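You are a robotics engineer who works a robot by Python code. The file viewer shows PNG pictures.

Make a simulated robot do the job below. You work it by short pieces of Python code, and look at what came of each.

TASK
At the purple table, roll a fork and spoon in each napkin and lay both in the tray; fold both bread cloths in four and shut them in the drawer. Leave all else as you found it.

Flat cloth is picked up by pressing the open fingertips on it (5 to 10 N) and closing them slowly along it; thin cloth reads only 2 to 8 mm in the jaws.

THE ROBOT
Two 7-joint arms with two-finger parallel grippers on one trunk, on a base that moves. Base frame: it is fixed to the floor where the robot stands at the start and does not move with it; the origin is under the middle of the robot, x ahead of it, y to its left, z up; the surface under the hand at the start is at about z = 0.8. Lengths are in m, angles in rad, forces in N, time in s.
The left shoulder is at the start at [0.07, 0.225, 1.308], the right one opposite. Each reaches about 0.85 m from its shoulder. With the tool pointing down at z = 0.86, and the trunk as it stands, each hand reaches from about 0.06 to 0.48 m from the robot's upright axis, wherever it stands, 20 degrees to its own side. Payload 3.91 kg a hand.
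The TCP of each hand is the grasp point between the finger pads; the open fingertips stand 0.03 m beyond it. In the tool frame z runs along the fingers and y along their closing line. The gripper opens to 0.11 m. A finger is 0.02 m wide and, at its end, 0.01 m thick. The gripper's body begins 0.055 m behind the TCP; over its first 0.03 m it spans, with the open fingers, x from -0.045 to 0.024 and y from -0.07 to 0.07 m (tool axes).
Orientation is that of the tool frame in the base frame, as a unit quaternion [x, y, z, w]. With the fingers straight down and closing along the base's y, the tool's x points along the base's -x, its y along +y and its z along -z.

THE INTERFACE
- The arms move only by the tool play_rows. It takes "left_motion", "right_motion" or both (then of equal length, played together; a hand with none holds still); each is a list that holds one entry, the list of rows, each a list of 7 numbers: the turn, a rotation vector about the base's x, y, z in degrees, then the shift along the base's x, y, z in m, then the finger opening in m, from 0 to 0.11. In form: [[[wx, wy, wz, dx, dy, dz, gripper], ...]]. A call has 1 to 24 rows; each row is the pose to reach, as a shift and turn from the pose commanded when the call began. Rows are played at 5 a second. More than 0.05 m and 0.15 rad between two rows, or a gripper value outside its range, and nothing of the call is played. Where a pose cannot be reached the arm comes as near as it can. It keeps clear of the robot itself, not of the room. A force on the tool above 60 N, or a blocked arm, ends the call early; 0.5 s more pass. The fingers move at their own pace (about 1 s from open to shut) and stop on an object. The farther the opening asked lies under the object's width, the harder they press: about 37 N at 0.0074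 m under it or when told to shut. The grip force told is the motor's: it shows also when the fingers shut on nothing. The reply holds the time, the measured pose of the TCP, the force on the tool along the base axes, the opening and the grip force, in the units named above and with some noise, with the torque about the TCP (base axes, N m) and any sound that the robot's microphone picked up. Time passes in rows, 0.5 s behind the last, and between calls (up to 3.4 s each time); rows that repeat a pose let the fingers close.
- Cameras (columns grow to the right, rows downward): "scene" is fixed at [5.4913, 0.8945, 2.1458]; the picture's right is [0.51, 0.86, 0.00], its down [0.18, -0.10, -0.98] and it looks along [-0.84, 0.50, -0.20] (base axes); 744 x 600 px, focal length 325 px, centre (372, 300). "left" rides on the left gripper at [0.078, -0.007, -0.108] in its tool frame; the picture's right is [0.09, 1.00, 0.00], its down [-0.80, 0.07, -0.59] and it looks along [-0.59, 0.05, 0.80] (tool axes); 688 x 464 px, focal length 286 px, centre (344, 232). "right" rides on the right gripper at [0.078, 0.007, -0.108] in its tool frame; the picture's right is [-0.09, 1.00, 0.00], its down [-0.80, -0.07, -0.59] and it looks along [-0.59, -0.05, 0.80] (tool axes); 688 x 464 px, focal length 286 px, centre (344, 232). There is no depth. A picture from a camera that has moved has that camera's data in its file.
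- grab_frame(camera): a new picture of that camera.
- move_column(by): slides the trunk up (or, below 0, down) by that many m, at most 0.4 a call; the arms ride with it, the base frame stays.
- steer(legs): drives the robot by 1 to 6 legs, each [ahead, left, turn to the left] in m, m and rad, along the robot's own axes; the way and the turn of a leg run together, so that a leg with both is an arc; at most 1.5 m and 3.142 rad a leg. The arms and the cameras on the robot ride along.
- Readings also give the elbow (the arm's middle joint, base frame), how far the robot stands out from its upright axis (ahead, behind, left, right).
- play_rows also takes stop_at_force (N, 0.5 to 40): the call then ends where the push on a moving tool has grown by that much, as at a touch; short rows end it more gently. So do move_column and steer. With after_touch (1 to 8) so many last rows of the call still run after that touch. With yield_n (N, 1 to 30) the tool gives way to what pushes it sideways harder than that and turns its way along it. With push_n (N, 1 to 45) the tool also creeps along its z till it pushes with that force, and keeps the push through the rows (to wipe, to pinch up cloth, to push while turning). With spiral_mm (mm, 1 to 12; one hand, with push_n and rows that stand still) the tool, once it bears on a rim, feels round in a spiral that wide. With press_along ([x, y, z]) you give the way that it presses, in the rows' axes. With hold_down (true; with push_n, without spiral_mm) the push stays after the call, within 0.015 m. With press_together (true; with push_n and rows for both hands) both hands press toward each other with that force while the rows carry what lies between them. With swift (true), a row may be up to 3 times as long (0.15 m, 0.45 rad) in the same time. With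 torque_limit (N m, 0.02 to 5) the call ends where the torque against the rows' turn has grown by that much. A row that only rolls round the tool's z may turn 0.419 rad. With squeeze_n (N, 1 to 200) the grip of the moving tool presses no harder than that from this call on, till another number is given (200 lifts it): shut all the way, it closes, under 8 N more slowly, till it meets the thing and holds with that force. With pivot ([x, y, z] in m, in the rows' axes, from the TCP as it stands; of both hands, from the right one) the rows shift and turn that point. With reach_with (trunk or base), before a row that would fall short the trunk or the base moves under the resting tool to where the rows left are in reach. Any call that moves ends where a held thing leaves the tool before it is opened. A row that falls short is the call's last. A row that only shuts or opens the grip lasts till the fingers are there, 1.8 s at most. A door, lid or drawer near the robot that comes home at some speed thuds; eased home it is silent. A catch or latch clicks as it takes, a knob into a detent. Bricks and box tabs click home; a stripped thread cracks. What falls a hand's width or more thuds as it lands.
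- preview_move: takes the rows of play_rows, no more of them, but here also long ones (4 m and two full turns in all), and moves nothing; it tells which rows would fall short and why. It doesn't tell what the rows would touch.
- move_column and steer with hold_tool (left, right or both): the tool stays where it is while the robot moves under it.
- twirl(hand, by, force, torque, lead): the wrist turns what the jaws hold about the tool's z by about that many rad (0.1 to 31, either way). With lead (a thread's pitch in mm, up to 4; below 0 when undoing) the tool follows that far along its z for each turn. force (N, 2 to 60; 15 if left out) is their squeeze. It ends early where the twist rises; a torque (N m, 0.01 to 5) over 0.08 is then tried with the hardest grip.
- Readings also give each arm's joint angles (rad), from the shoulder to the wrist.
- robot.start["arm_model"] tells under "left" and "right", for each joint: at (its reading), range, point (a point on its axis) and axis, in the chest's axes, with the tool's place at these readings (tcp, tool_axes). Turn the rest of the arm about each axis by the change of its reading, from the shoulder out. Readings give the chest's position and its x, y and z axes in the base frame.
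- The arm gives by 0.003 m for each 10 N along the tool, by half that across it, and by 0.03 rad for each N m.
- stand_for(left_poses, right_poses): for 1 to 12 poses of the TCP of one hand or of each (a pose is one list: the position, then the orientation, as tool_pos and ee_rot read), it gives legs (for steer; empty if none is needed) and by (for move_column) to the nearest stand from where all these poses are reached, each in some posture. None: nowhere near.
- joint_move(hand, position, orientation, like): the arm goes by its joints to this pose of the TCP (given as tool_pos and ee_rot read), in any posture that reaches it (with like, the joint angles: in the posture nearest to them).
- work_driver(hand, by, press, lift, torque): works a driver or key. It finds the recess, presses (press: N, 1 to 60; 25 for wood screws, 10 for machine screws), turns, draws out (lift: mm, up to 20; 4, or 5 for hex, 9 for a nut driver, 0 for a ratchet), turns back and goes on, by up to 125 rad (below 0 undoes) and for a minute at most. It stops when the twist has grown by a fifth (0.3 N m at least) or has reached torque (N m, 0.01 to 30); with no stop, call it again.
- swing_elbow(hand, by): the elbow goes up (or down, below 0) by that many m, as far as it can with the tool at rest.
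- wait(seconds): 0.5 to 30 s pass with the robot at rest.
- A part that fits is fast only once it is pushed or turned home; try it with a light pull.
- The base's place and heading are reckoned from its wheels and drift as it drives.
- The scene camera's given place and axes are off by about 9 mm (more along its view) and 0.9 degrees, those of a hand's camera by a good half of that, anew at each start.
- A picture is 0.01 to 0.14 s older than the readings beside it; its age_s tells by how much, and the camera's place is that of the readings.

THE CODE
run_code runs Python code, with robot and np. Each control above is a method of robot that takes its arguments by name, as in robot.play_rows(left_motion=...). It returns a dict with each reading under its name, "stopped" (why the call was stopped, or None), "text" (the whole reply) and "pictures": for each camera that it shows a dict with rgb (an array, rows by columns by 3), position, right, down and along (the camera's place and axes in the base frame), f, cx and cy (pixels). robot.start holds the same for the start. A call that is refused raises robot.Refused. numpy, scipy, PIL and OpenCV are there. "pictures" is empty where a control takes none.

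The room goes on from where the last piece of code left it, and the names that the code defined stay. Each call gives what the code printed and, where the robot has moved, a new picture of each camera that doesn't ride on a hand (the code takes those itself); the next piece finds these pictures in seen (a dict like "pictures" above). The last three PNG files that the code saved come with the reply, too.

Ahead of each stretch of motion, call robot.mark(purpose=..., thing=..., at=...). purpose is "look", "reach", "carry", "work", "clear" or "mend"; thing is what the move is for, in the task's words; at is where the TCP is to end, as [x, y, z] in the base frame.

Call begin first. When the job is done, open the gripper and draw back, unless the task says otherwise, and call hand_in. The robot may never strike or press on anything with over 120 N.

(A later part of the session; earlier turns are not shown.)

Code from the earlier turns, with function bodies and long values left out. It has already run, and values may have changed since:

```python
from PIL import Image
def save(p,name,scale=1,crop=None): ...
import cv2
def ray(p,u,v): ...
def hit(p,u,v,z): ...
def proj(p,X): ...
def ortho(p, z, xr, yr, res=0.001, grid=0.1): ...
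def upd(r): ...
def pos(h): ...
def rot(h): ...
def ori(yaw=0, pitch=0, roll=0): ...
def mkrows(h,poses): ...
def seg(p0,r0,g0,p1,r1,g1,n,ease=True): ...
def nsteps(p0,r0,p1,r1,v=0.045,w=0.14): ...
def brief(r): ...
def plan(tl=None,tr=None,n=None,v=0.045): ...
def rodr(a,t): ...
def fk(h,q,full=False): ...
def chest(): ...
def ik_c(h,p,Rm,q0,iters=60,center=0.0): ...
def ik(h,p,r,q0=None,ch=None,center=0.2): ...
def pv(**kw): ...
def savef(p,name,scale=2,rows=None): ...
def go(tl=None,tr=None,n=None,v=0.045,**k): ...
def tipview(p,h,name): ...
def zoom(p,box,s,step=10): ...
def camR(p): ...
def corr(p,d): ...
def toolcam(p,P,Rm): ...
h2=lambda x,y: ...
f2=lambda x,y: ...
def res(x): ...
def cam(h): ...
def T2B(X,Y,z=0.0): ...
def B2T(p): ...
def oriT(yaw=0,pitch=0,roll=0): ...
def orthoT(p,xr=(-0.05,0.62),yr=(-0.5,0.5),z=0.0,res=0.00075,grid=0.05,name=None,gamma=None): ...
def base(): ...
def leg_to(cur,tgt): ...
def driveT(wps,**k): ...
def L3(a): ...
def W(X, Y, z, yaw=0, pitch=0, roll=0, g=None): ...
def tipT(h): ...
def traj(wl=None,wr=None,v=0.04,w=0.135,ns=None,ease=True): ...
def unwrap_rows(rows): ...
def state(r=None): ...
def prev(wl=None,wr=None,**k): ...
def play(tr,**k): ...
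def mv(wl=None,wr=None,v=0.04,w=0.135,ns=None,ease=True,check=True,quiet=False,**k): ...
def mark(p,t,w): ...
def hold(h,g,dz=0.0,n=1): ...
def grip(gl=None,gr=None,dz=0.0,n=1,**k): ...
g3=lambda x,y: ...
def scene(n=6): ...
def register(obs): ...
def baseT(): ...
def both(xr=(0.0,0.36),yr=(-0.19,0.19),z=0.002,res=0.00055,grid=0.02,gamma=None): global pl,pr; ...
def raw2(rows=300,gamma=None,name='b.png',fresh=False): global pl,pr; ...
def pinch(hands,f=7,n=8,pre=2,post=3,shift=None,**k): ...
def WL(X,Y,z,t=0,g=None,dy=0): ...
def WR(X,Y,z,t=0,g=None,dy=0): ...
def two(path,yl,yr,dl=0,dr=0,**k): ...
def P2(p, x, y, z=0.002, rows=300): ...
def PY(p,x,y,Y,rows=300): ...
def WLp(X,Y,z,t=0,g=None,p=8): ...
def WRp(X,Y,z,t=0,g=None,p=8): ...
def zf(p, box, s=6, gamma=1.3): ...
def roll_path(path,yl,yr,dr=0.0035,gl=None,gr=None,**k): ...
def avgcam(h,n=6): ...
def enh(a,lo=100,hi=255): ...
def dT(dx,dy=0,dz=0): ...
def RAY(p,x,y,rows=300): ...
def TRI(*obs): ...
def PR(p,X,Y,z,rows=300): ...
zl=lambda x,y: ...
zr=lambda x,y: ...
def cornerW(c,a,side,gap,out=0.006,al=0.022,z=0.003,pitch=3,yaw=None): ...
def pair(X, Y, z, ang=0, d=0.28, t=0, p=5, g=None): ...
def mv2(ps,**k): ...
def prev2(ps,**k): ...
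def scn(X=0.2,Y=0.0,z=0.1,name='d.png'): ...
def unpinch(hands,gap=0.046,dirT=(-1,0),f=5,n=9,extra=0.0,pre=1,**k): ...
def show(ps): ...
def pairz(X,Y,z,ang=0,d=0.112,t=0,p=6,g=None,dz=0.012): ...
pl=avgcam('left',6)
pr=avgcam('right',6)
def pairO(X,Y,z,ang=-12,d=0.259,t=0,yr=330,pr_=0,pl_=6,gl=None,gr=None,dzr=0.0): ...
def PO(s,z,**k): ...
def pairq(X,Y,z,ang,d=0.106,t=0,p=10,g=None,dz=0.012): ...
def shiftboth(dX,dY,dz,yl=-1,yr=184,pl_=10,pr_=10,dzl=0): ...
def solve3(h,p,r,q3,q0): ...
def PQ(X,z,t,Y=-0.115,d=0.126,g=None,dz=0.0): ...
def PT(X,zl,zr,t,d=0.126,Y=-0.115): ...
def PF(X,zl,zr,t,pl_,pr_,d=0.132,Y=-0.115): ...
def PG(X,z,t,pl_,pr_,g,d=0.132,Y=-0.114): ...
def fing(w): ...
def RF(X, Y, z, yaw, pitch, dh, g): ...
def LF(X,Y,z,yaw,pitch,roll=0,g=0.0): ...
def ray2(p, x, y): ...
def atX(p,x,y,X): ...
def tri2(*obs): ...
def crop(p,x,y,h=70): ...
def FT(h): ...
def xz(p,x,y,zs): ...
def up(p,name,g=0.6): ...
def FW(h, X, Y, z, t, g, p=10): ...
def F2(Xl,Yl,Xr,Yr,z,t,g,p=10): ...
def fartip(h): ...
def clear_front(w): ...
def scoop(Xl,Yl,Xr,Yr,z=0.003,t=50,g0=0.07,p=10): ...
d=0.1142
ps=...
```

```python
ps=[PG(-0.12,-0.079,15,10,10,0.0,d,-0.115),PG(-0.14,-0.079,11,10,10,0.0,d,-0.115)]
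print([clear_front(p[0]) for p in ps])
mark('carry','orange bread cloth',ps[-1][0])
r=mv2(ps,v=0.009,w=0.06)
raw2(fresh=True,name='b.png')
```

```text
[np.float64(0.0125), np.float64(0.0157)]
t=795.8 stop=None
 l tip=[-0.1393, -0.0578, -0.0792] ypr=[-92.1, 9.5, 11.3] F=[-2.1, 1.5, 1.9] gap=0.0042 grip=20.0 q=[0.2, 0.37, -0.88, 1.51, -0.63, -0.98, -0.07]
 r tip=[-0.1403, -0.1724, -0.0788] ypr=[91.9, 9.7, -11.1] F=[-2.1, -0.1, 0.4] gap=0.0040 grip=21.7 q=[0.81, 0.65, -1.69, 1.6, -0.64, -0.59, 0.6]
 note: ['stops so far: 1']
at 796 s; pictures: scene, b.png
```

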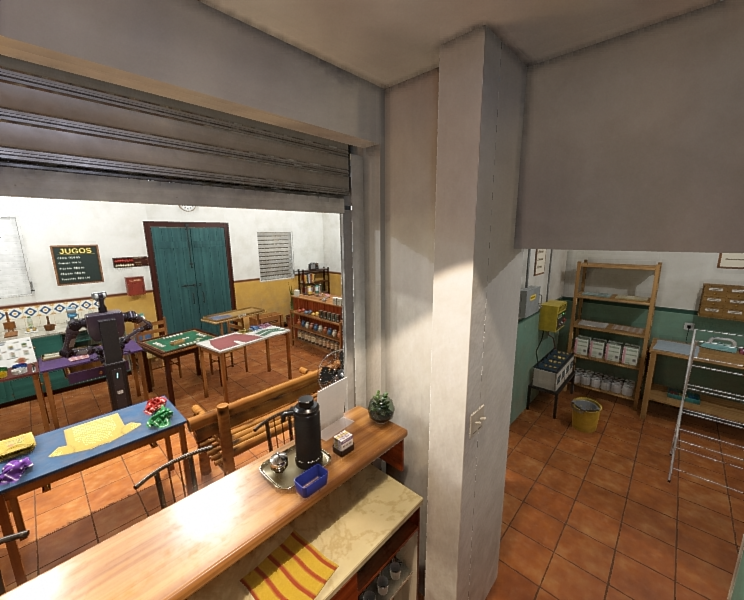

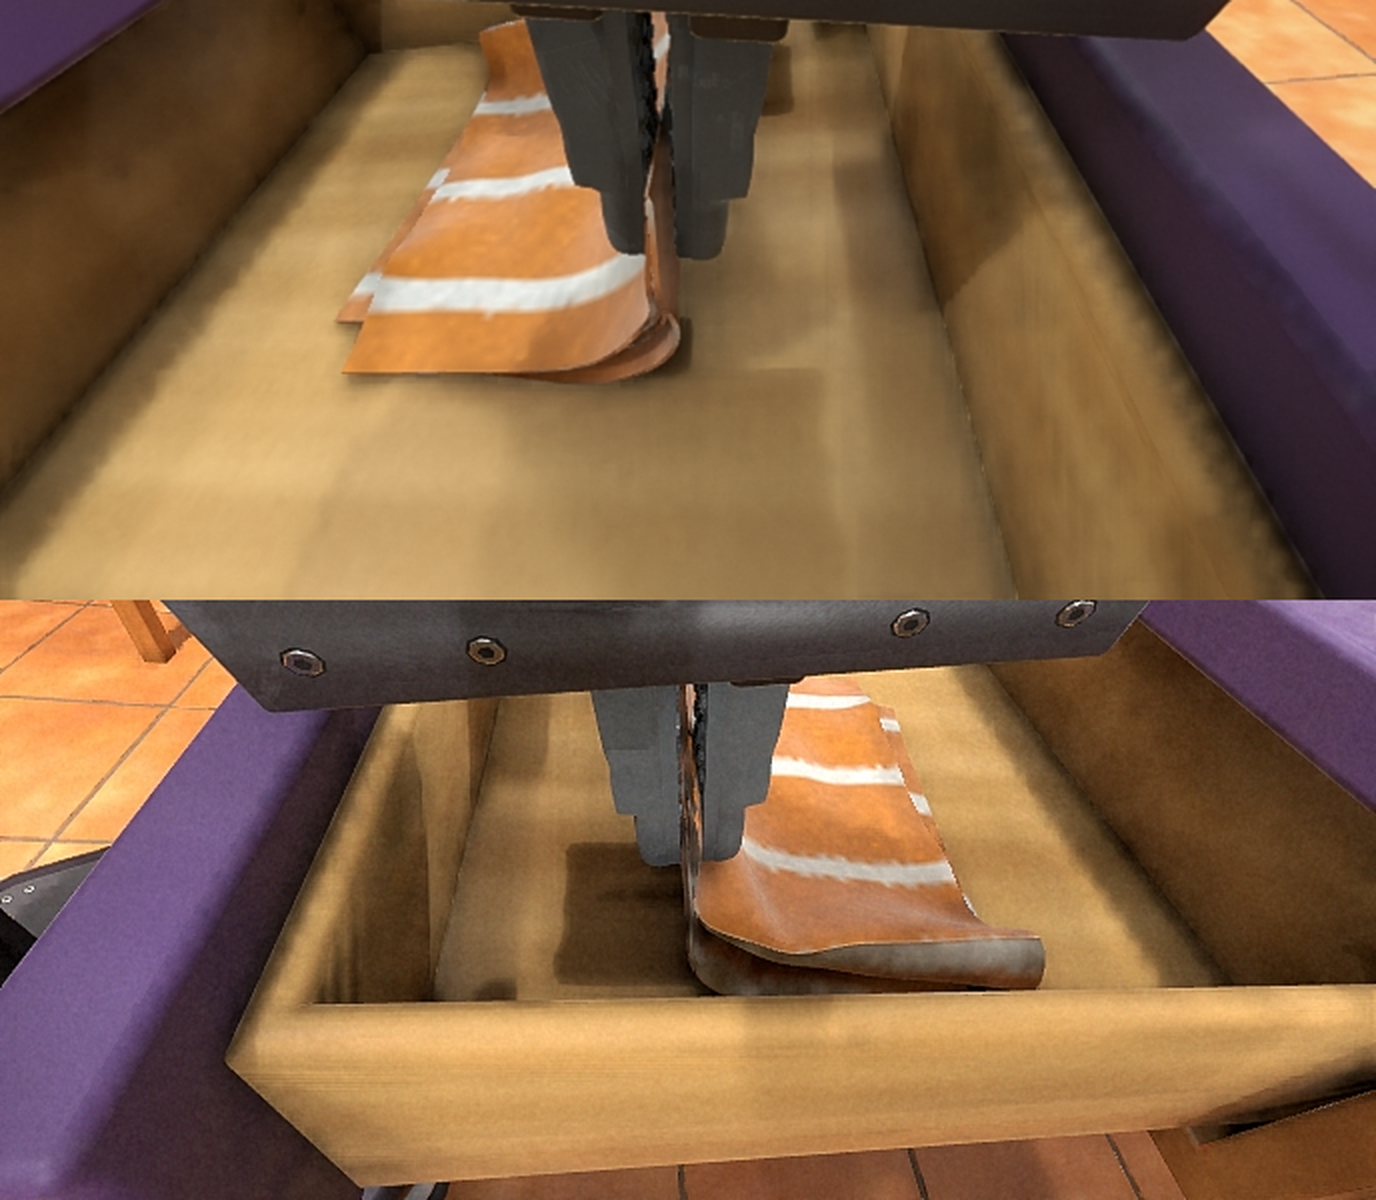

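```python
ps=[PG(-0.144,-0.080,10,10,10,0.018,d,-0.115),PG(-0.151,-0.079,9,10,10,0.028,d,-0.115),PG(-0.158,-0.06,10,10,10,0.028,d,-0.115),PG(-0.160,-0.035,10,10,10,0.028,d,-0.115),PG(-0.15,-0.005,10,10,10,0.03,d+0.01,-0.115)]
print([clear_front(p[0]) for p in ps])
if min(clear_front(p[0]) for p in ps)>0.007:
    mark('clear','orange bread cloth',ps[-1][0])
    r=mv2(ps,ns=[3,3,3,3,2])
    raw2(fresh=True,name='b.png')
    both((-0.22,0.08),(-0.26,0.04),-0.12,0.00043,0.02)
```

```text
[np.float64(0.0162), np.float64(0.0129), np.float64(0.0087), np.float64(0.0184), np.float64(0.044)]
t=799.5 stop=None
 l tip=[-0.1501, -0.0525, -0.0046] ypr=[-91.6, 9.8, 10.0] F=[-2.1, 0.7, 0.8] gap=0.0302 grip=0.1 q=[0.1, 0.31, -0.63, 1.73, -1.07, -1.17, 0.16]
 r tip=[-0.1498, -0.1769, -0.0052] ypr=[91.8, 10.2, -10.0] F=[-1.1, 0.4, -0.8] gap=0.0293 grip=0.1 q=[0.9, 0.76, -1.61, 1.84, -0.87, -0.61, 0.78]
 note: ['stops so far: 1']
at 800 s; pictures: scene, b.png, a.png
```

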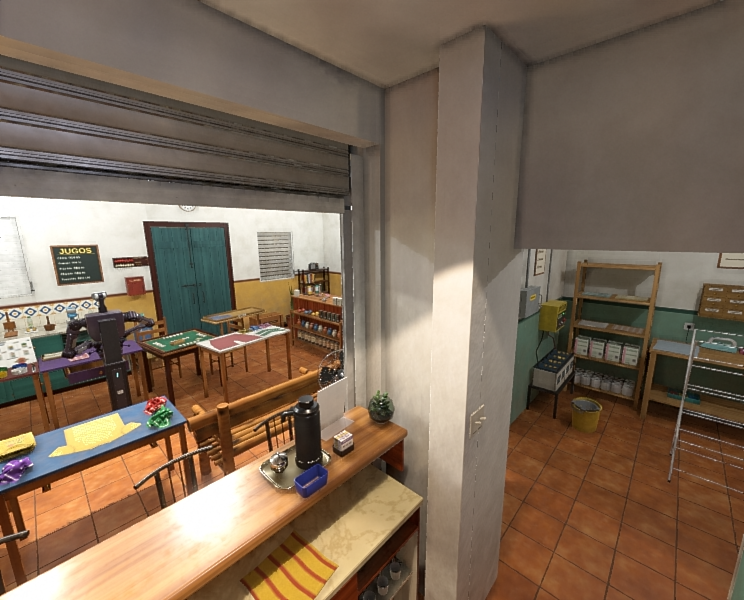

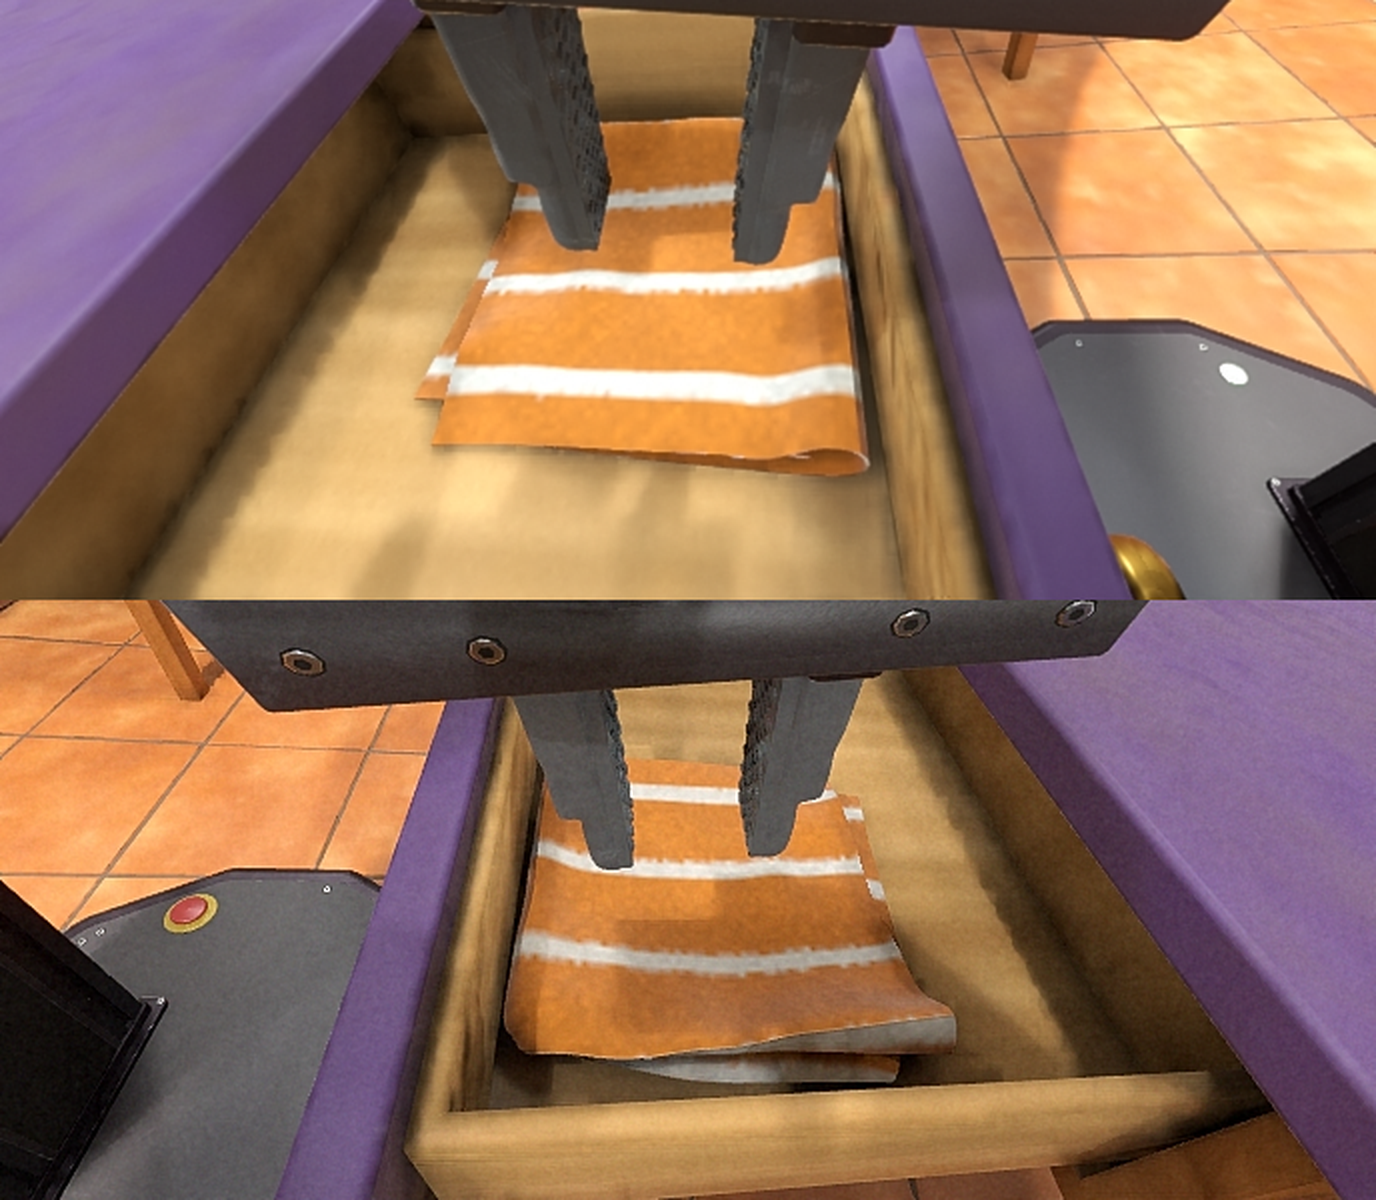

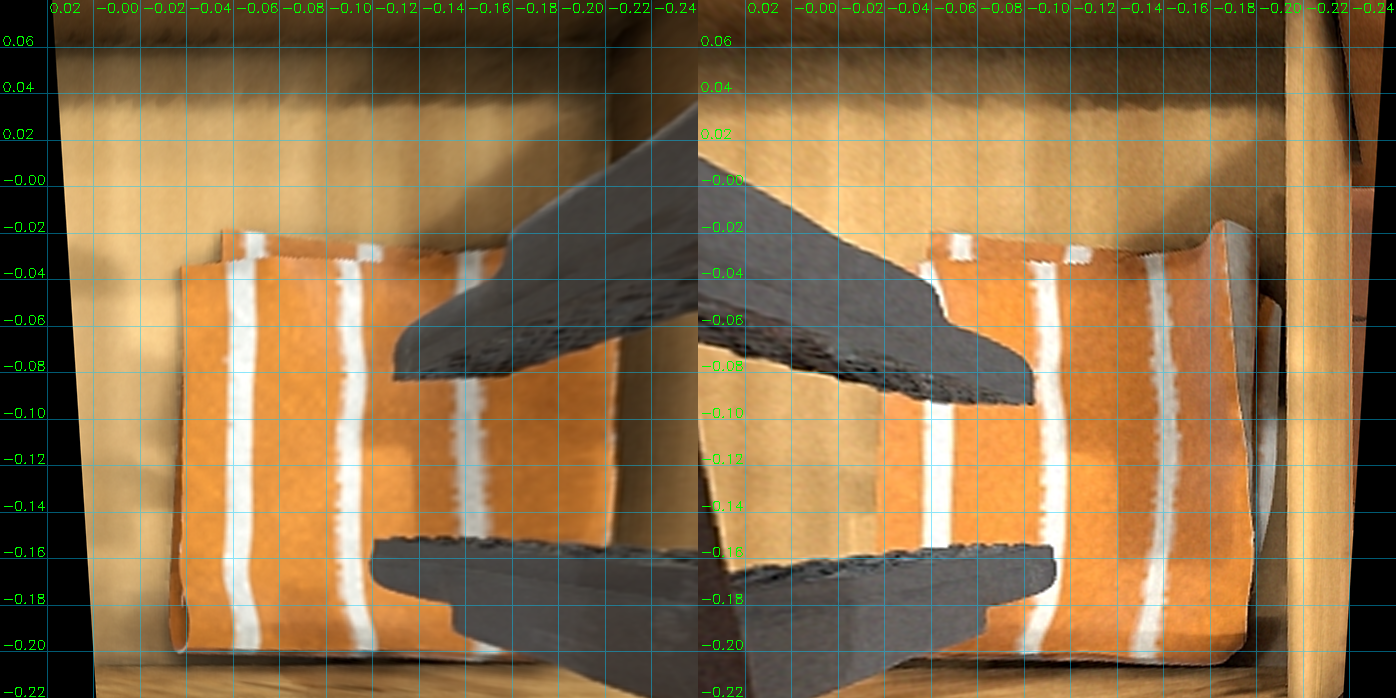

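```python
o1l,o1r=pl,pr
ps=[PG(-0.04,0.06,5,10,10,0.05,0.12,0.125),F2(0.098,0.186,0.108,0.072,0.05,-4,0.07)]
mark('reach','red bread cloth',F2(0.105,0.186,0.115,0.072,0.004,-4,0.07)[0])
r=driveT([(-0.48,0.115,0.0)])
raw2(fresh=True,name='c.png'); o2l,o2r=pl,pr
print(prev2(ps))
r=mv2(ps,v=0.03)
raw2(fresh=True,name='b.png')
both((-0.02,0.28),(-0.02,0.28),0.006,0.00043,0.02)
```

```text
legs [[0.05, 0.196, -0.003]]
t=801.6 stop=None
 l p=[1.0087, -0.1713, 0.8239] F=[-0.6, 0.7, 0.2] gap=0.0302 grip=0.1 elbow=[1.335, -0.357, 1.031]
 r p=[0.9699, -0.0418, 0.8236] F=[-1.8, -0.3, -0.5] gap=0.0293 grip=0.1 elbow=[1.0, 0.298, 1.172]
baseT [-0.481  0.11 ] -0.2
(7, "left hand would fall short: row 6, 7 (row 6: the arm would meet the robot's body; short by 0.01 m and 0.017 rad; another posture of the arm reaches the last pose; with reach_with the robot looks for a place from which the rows are in reach)")
NOT PLAYED: left hand would fall short: row 8, 9 (row 8: the arm would meet the robot's body; short by 0.008 m and 0.017 rad; another posture of the arm reaches the last pose; with reach_with the robot looks for a place from which the rows are in reach)
Traceback (most recent call last):
  File "code292", line 7, in <module>
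    r=mv2(ps,v=0.03)
  File "code173", line 10, in mv2
    def mv2(ps,**k): return mv([p[0] for p in ps],[p[1] for p in ps],**k)
                            ~~^^^^^^^^^^^^^^^^^^^^^^^^^^^^^^^^^^^^^^^^^^^
  File "code14", line 60, in mv
    if 'every row is in reach' not in t: print('NOT PLAYED:',t); raise RuntimeError('reach')
                                                                 ^^^^^^^^^^^^^^^^^^^^^^^^^^^
RuntimeError: reach
at 802 s; pictures: scene, c.png
```

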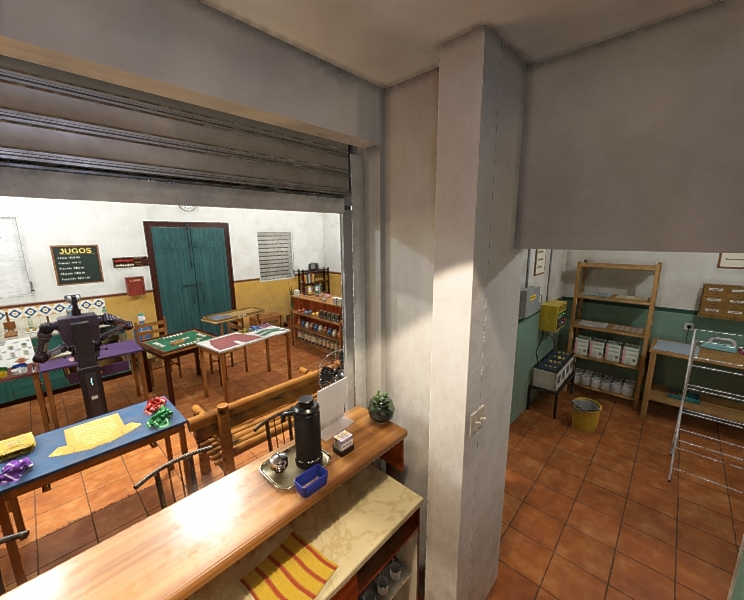

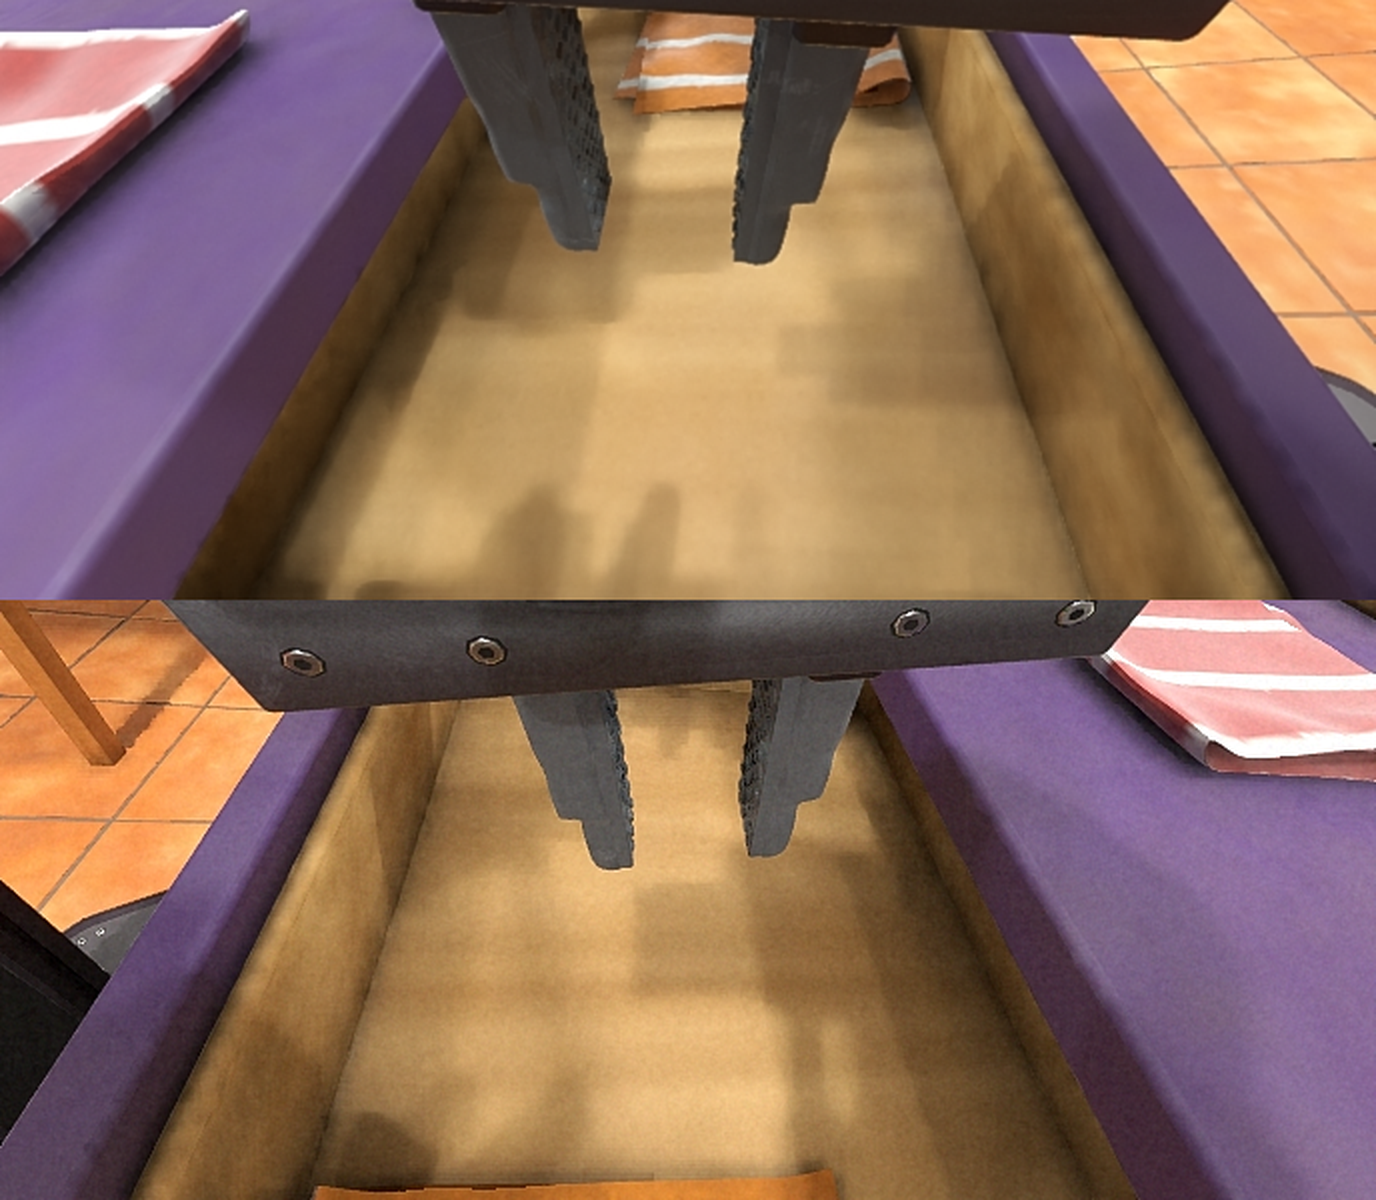

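```python
mark('reach','red bread cloth',F2(0.105,0.186,0.115,0.072,0.004,-4,0.07)[0])
r=upd(robot.swing_elbow(hand='left',by=0.13)); state(r); print(r['left_elbow'] if 'left_elbow' in r else '')
ps=[PG(-0.04,0.06,5,10,10,0.05,0.12,0.125),F2(0.098,0.186,0.108,0.072,0.05,-4,0.07)]
print(prev2(ps))
print(prev2(ps+[F2(0.105,0.186,0.115,0.072,0.004,-4,0.07),F2(0.06,0.186,0.065,0.072,0.004,-4,0.07),F2(0.003,0.186,0.003,0.072,0.003,50,0.07),F2(0.003,0.186,0.003,0.072,0.003,50,0.01),PG(-0.088,-0.06,32,10,10,0.0,0.114,0.125),PG(-0.13,-0.079,12,10,10,0.0,0.114,0.125)]))
```

```text
t=803.6 stop=None
 l tip=[-0.0988, 0.1411, -0.0047] ypr=[-91.5, 9.8, 10.0] F=[-0.8, 1.1, 0.1] gap=0.0302 grip=0.2 q=[0.95, 0.54, -1.66, 1.75, -0.93, -0.66, 0.94]
 r tip=[-0.0985, 0.0162, -0.005] ypr=[91.8, 10.1, -10.0] F=[-0.6, 0.1, 0.3] gap=0.0293 grip=0.0 q=[0.9, 0.76, -1.61, 1.84, -0.86, -0.61, 0.78]
 note: ['stops so far: 1']
[1.189, -0.46, 1.16]
(7, 'every row is in reach')
(22, 'every row is in reach')
at 804 s; pictures: scene
```

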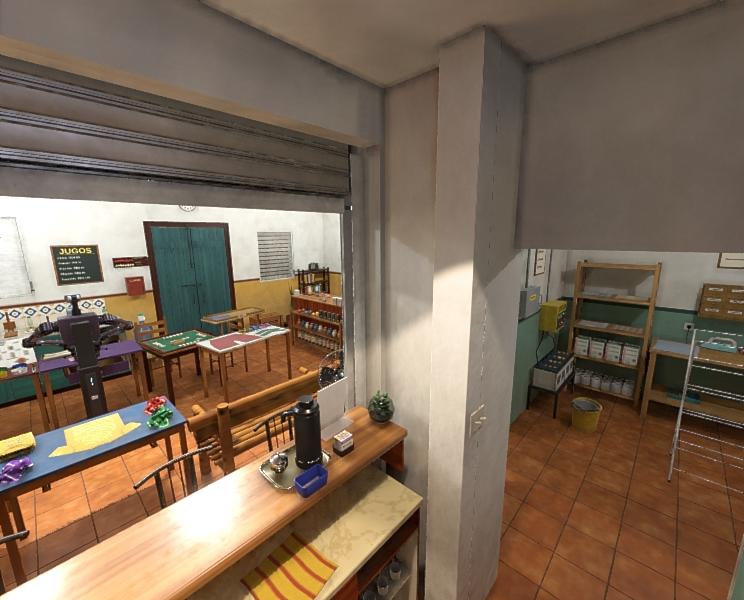

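```python
r=mv2(ps,v=0.03)
raw2(fresh=True,name='b.png')
both((-0.02,0.28),(-0.02,0.28),0.006,0.00043,0.02)
```

```text
t=806.2 stop=None
 l tip=[0.0637, 0.1861, 0.0521] ypr=[-89.6, 10.1, -4.1] F=[-0.2, 2.0, 1.0] gap=0.0711 grip=0.1 q=[1.21, 0.31, -1.53, 1.02, -1.27, -0.07, 0.66]
 r tip=[0.074, 0.0727, 0.052] ypr=[89.6, 9.9, 4.0] F=[0.6, 0.1, 0.8] gap=0.0701 grip=0.0 q=[1.19, 0.19, -1.47, 0.87, -1.29, -0.12, 0.62]
 note: ['stops so far: 1']
at 806 s; pictures: scene, b.png, a.png
```

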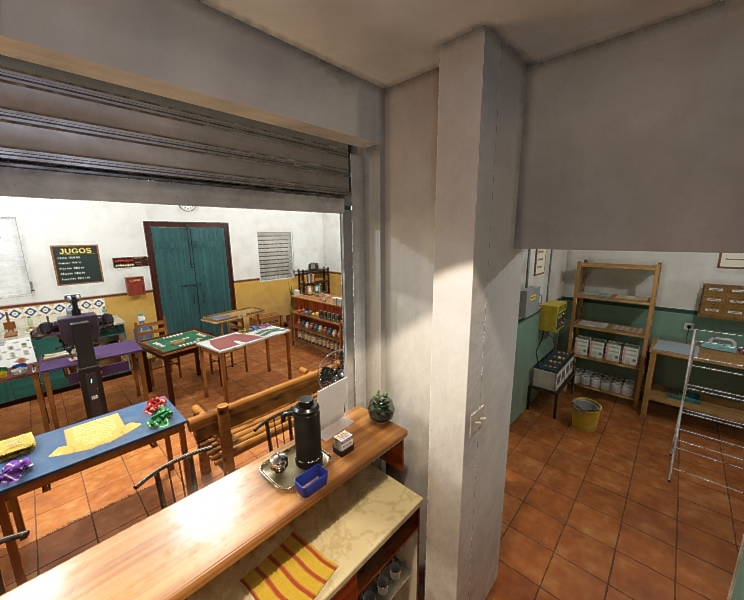

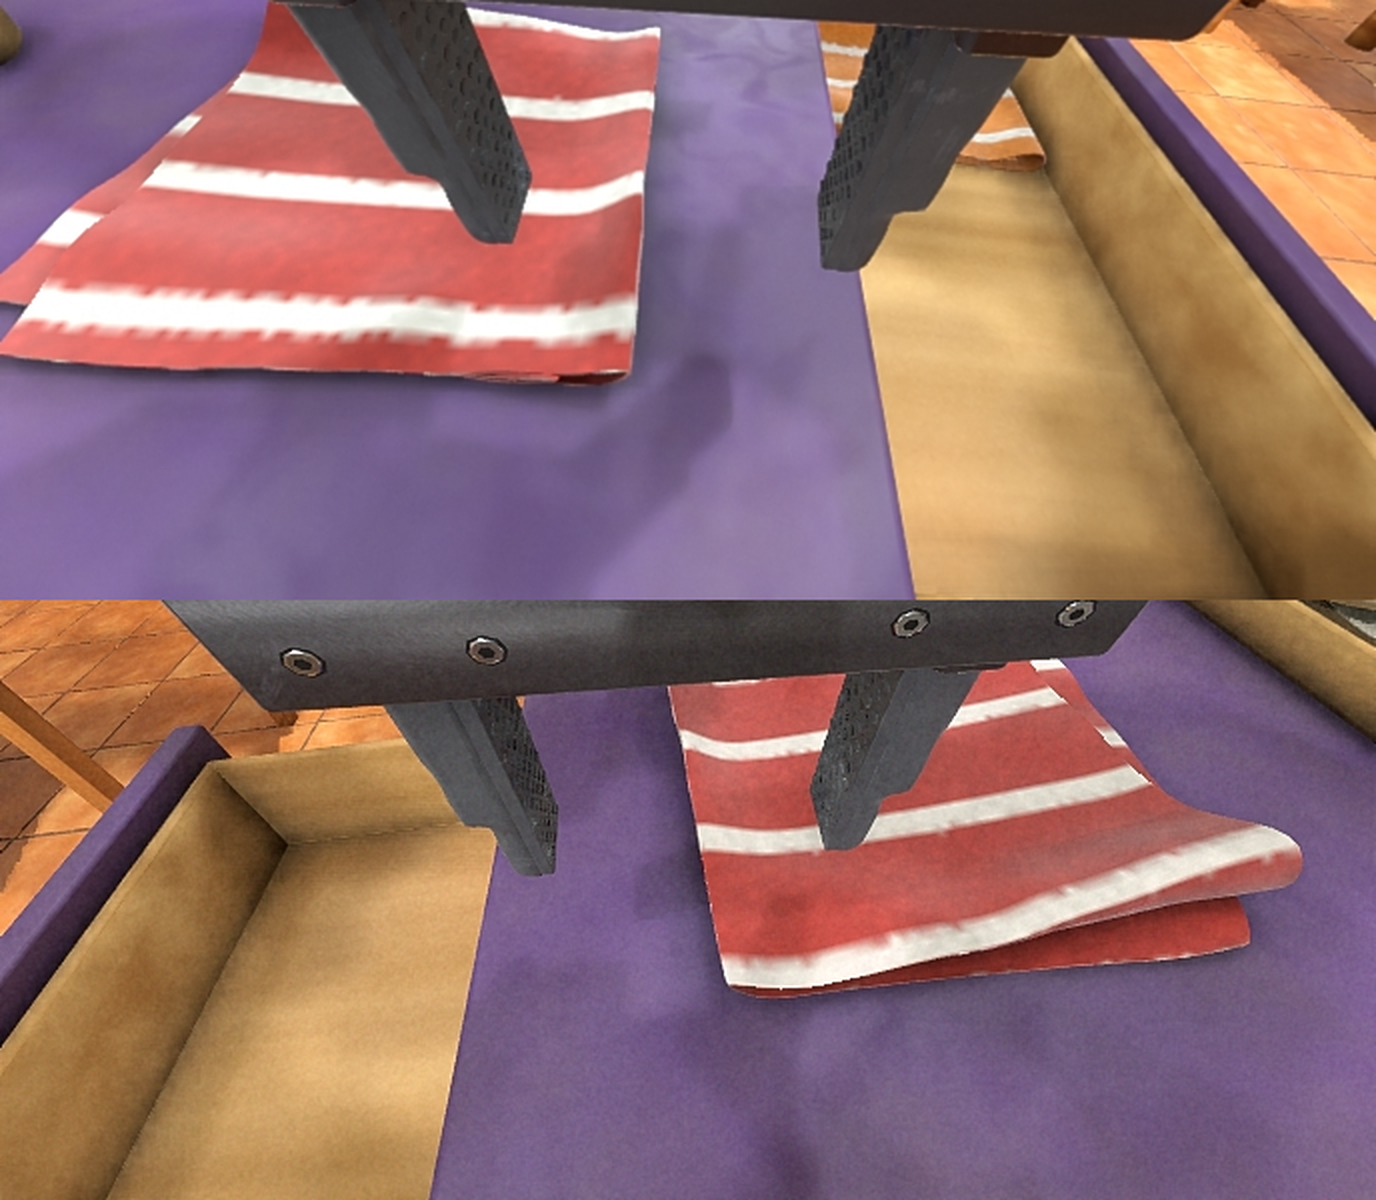

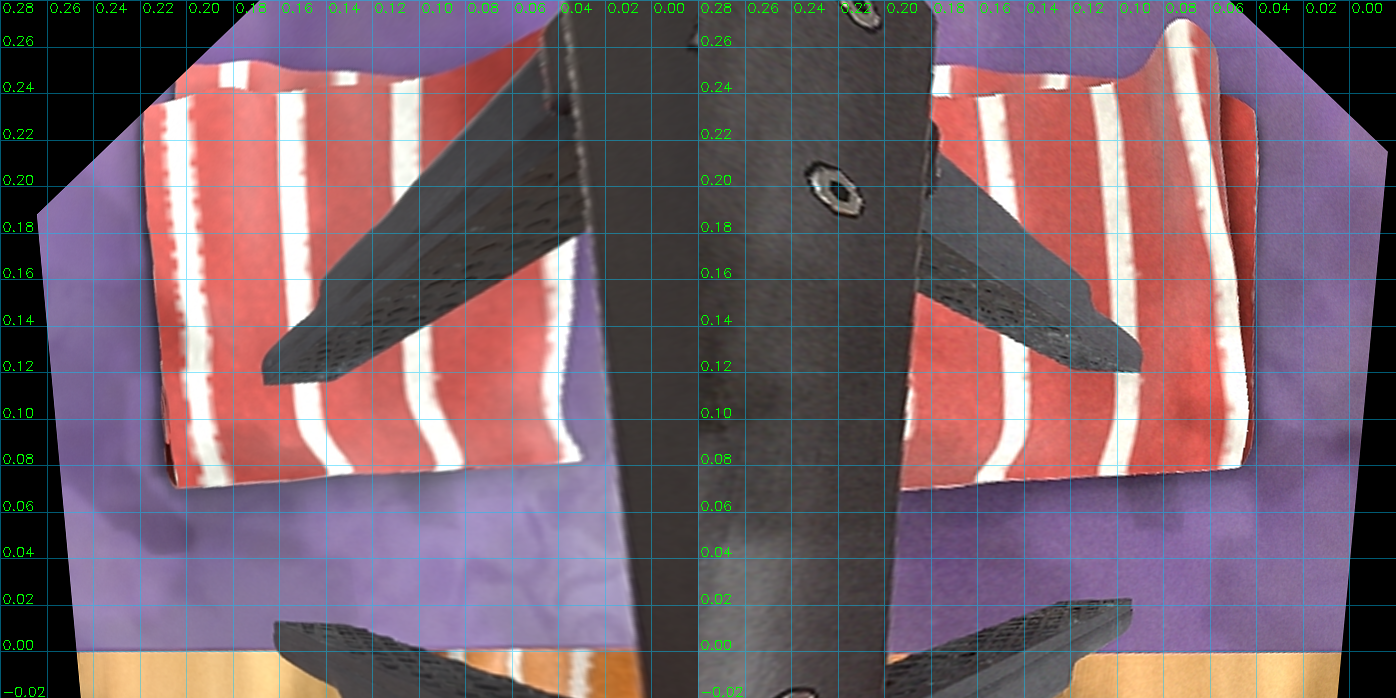

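```python
ps=[F2(0.107,0.185,0.110,0.069,0.016,-4,0.07),F2(0.107,0.185,0.110,0.069,0.004,-4,0.07)]
mark('reach','red bread cloth',ps[-1][0])
f0=FT('left'),FT('right')
r=mv2(ps,ns=[2,3])
print(fartip('left'),fartip('right'),FT('left'),FT('right'),f0)
raw2(fresh=True,name='b.png')
```

```text
t=807.7 stop=None
 l tip=[0.0724, 0.185, 0.0089] ypr=[-89.2, 9.8, -3.5] F=[-0.7, 1.4, 4.9] gap=0.0711 grip=0.0 q=[1.16, 0.22, -1.58, 0.83, -1.18, -0.05, 0.57]
 r tip=[0.0758, 0.069, 0.0079] ypr=[89.0, 10.0, 3.9] F=[0.1, -1.4, 3.8] gap=0.0701 grip=0.1 q=[1.14, 0.12, -1.51, 0.7, -1.2, -0.09, 0.53]
 note: ['stops so far: 1']
(array([0.1079, 0.1852, 0.0068]), array([0.0369, 0.1849, 0.011 ])) (array([0.1108, 0.0688, 0.0056]), array([0.0408, 0.0692, 0.0103])) [ 0.3 -1.5  4.9] [0.3 1.4 3.8] (array([-0.4, -2. ,  1. ]), array([-0.6,  0.1,  0.8]))
at 808 s; pictures: scene, b.png
```

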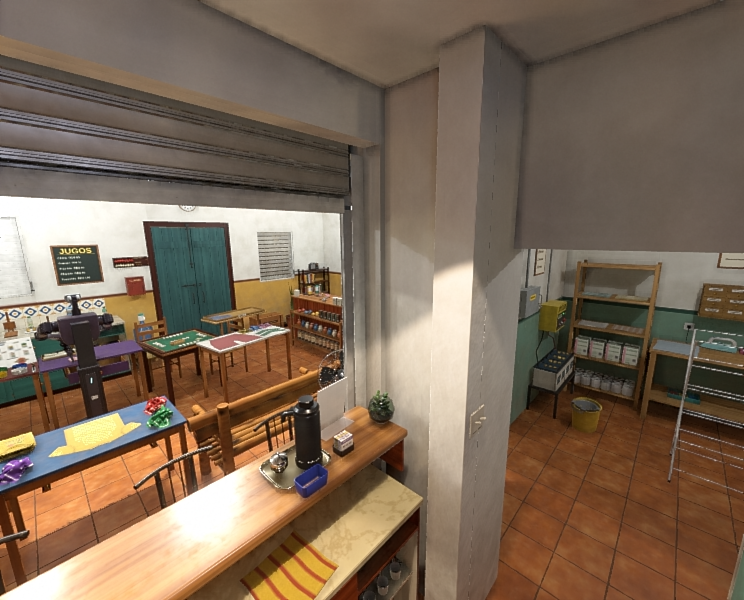

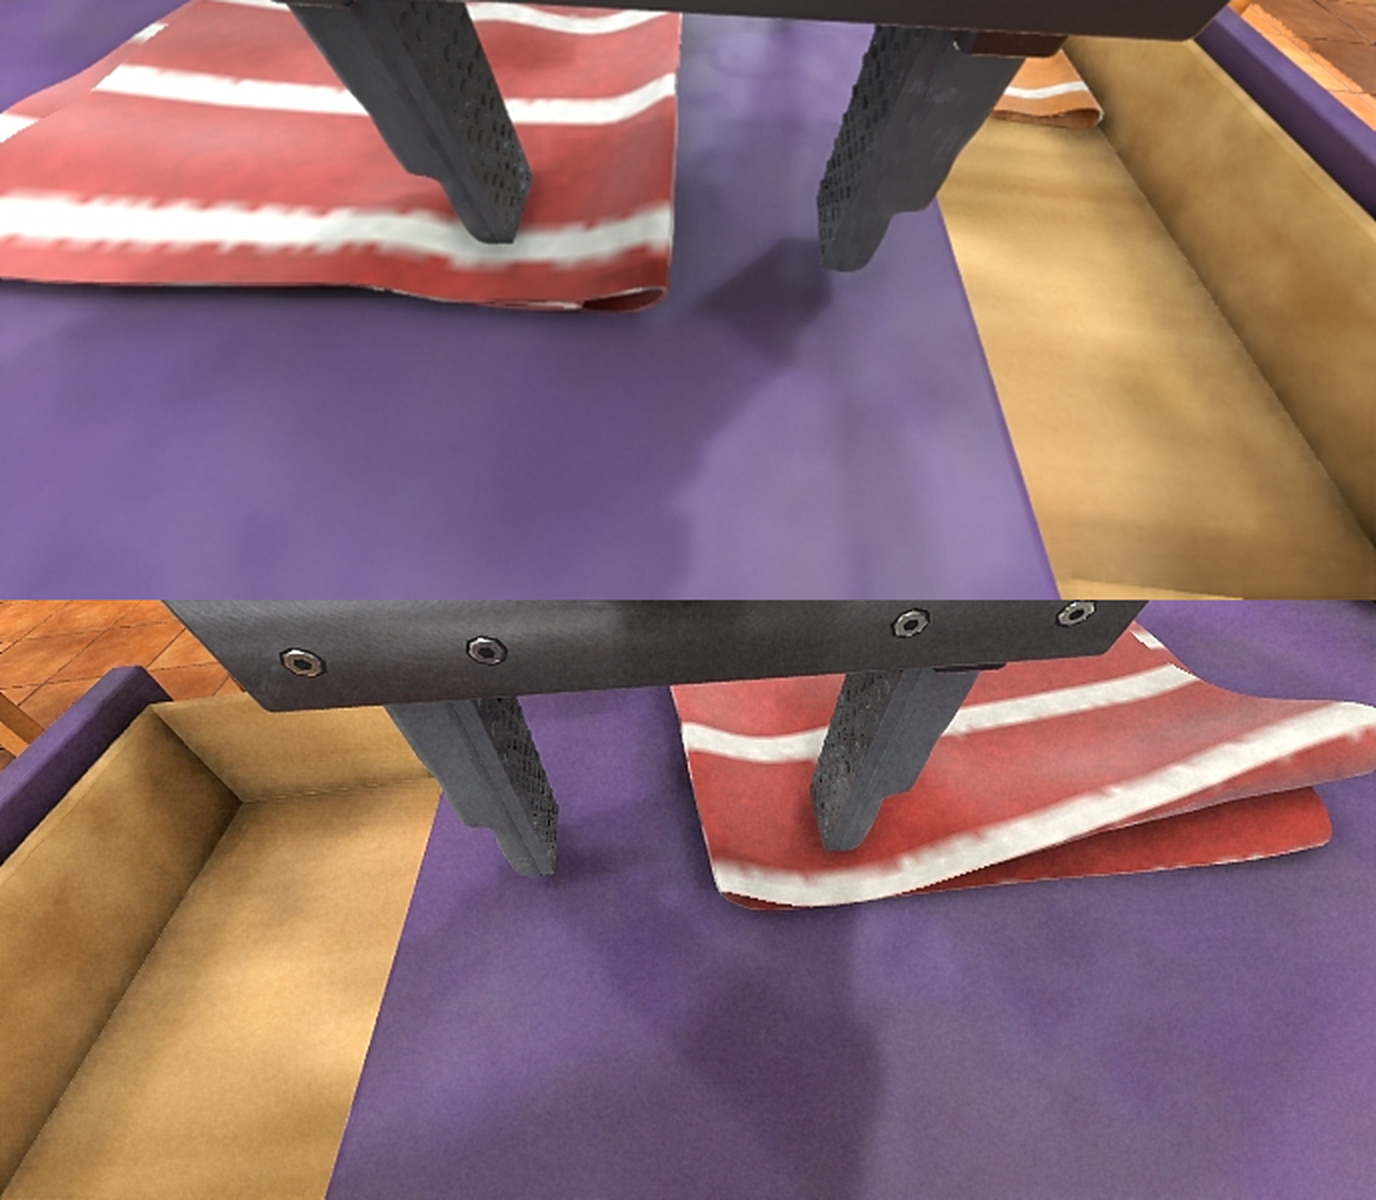

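```python
def F2z(Xl,Yl,Xr,Yr,zl,zr,t,g,p=10): return [FW('left',Xl,Yl,zl,t,g,p),FW('right',Xr,Yr,zr,t,g,p)]
ps=[F2z(0.058,0.182,0.059,0.066,0.0038,0.0028,-4,0.07),F2z(0.045,0.181,0.045,0.065,0.0035,0.0026,8,0.07),F2z(0.034,0.180,0.034,0.064,0.0033,0.0025,20,0.07),F2z(0.02,0.180,0.02,0.064,0.003,0.0025,35,0.07),F2z(0.003,0.180,0.003,0.064,0.003,0.0025,50,0.07)]
mark('carry','red bread cloth',ps[-1][0])
r=mv2(ps,v=0.009,w=0.075)
print(fartip('left'),fartip('right'),FT('left'),FT('right'))
raw2(fresh=True,name='b.png')
```

```text
t=812.4 stop=None
 l tip=[-0.0175, 0.1797, -0.0216] ypr=[-97.6, 6.8, 50.8] F=[-4.0, 1.5, 10.4] gap=0.0699 grip=4.5 q=[0.95, 0.54, -2.24, 1.64, 0.62, -0.91, 0.03]
 r tip=[-0.0197, 0.0642, -0.0231] ypr=[97.9, 6.4, -50.6] F=[-3.0, 0.6, 5.8] gap=0.0709 grip=2.5 q=[0.96, 0.47, -2.26, 1.62, 0.59, -0.96, 0.08]
 note: ['stops so far: 1']
(array([0.0048, 0.1799, 0.0053]), array([-0.0398,  0.1794, -0.0485])) (array([0.003 , 0.0643, 0.0041]), array([-0.0424,  0.0641, -0.0503])) [ 3.4 -2.6 10.4] [ 2.7 -1.4  5.8]
at 812 s; pictures: scene, b.png
```

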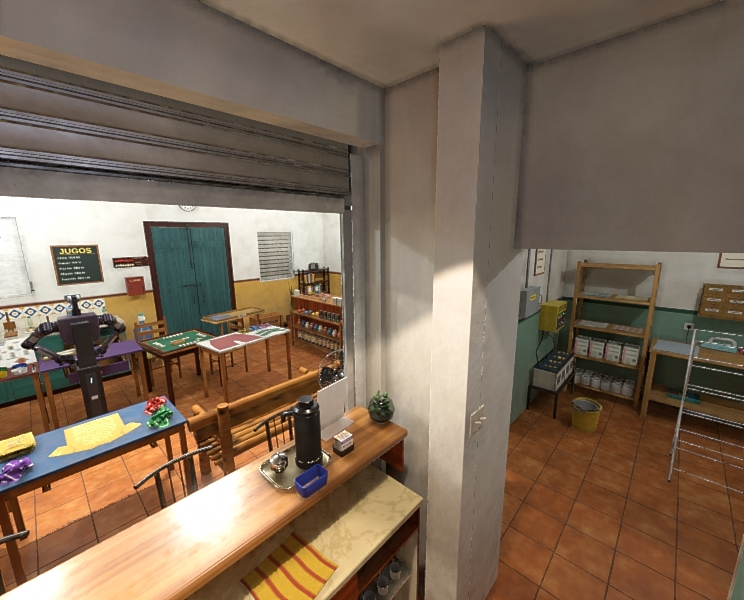

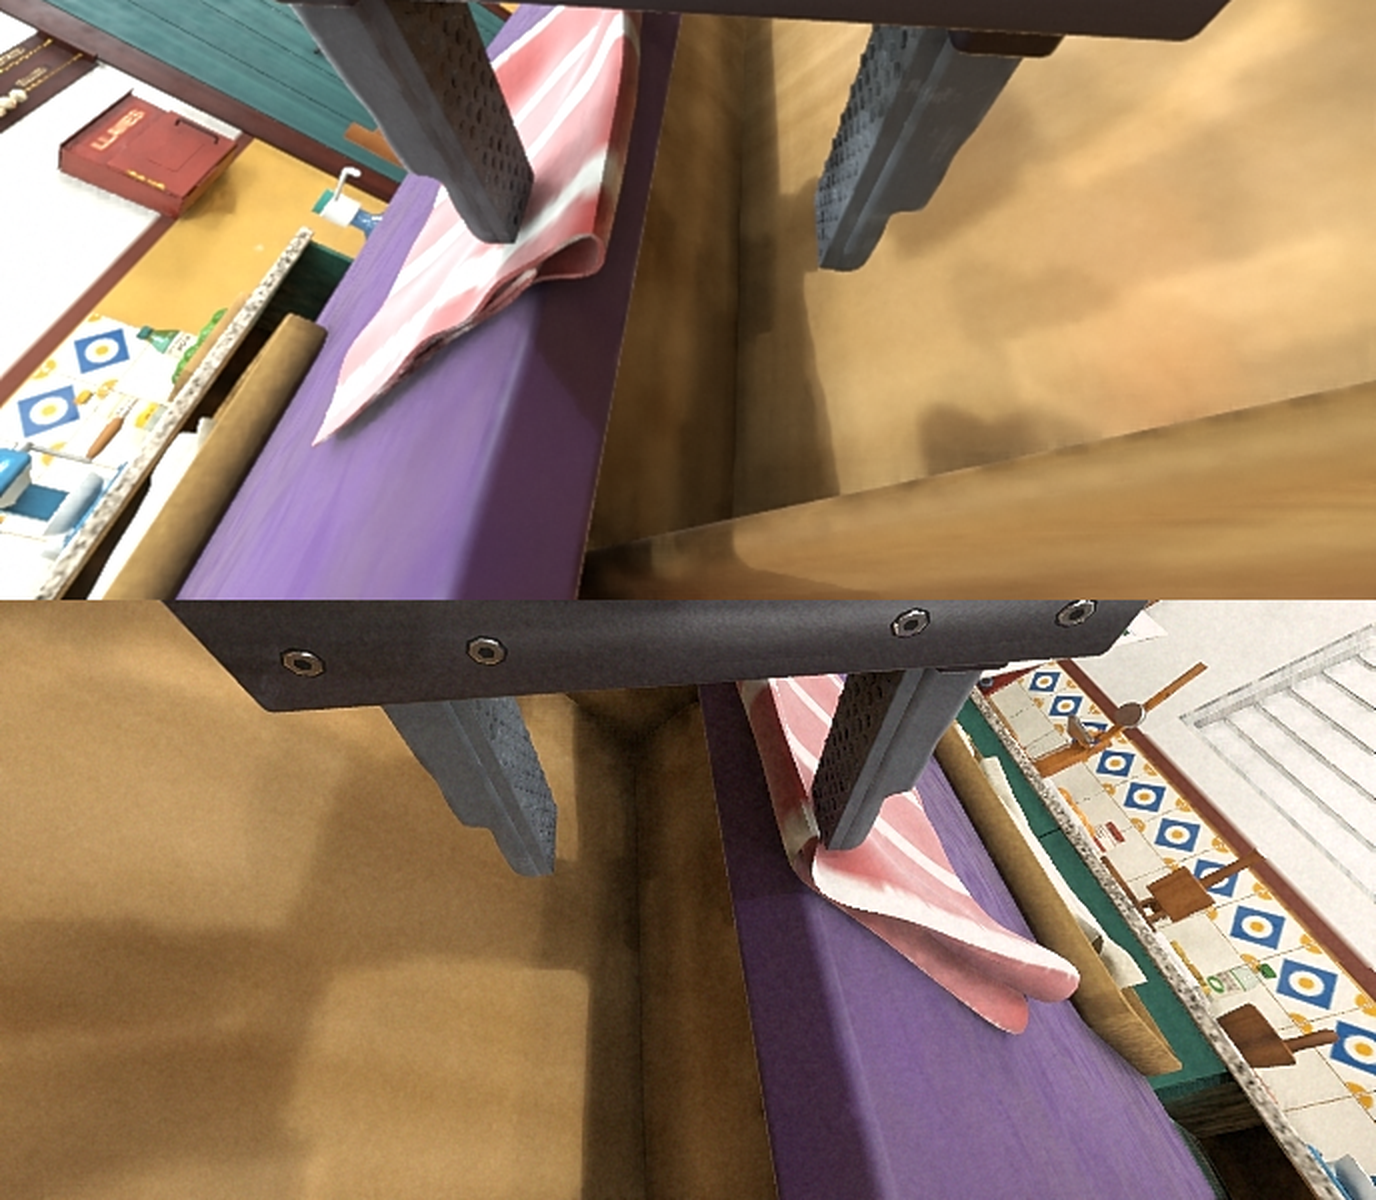

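```python
a=np.array(Image.open('b.png'))
pa=avgcam('right') if 'avgcam' in globals() else pr
im=pa['rgb'][:300][::-1,::-1]
Image.fromarray(cv2.resize(np.ascontiguousarray((255*(im[30:190,330:490]/255.)**0.7).astype(np.uint8)),None,fx=6,fy=6,interpolation=cv2.INTER_CUBIC)).save('a.png')
print('cam',np.round(B2T(np.array(pr['position'])),3))
for n,(x,y) in dict(c1=(792,858),c2=(806,838),c3=(815,890),mid=(760,760),mid2=(742,690)).items():
    o,d_=RAY(pr,x,y); print(n,[np.round(o+d_*(Y-o[1])/d_[1],4).tolist() for Y in (0.038,0.045,0.06,0.1)])
print('left crest',[PY(pl,598,255,Y) for Y in (0.2,0.205)],'inner',PY(pl,535,272,0.203))
```

```text
cam [-0.122 -0.034  0.055]
c1 [[-0.0216, 0.038, 0.0067], [-0.0118, 0.045, 0.002], [0.0091, 0.06, -0.008], [0.0648, 0.1, -0.0347]]
c2 [[-0.0256, 0.038, 0.013], [-0.0162, 0.045, 0.0089], [0.0039, 0.06, 0.0002], [0.0574, 0.1, -0.023]]
c3 [[-0.0061, 0.038, 0.0031], [0.0052, 0.045, -0.0019], [0.0293, 0.06, -0.0127], [0.0937, 0.1, -0.0415]]
mid [[-0.0524, 0.038, 0.0201], [-0.0456, 0.045, 0.0168], [-0.0311, 0.06, 0.0095], [0.0074, 0.1, -0.0097]]
mid2 [[-0.0679, 0.038, 0.0277], [-0.0626, 0.045, 0.0251], [-0.0514, 0.06, 0.0194], [-0.0214, 0.1, 0.0044]]
left crest [array([-0.0184,  0.2   , -0.0042]), array([-0.0251,  0.205 , -0.0009])] inner [-0.0074  0.203   0.0035]
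at 812 s; pictures: a.png
```

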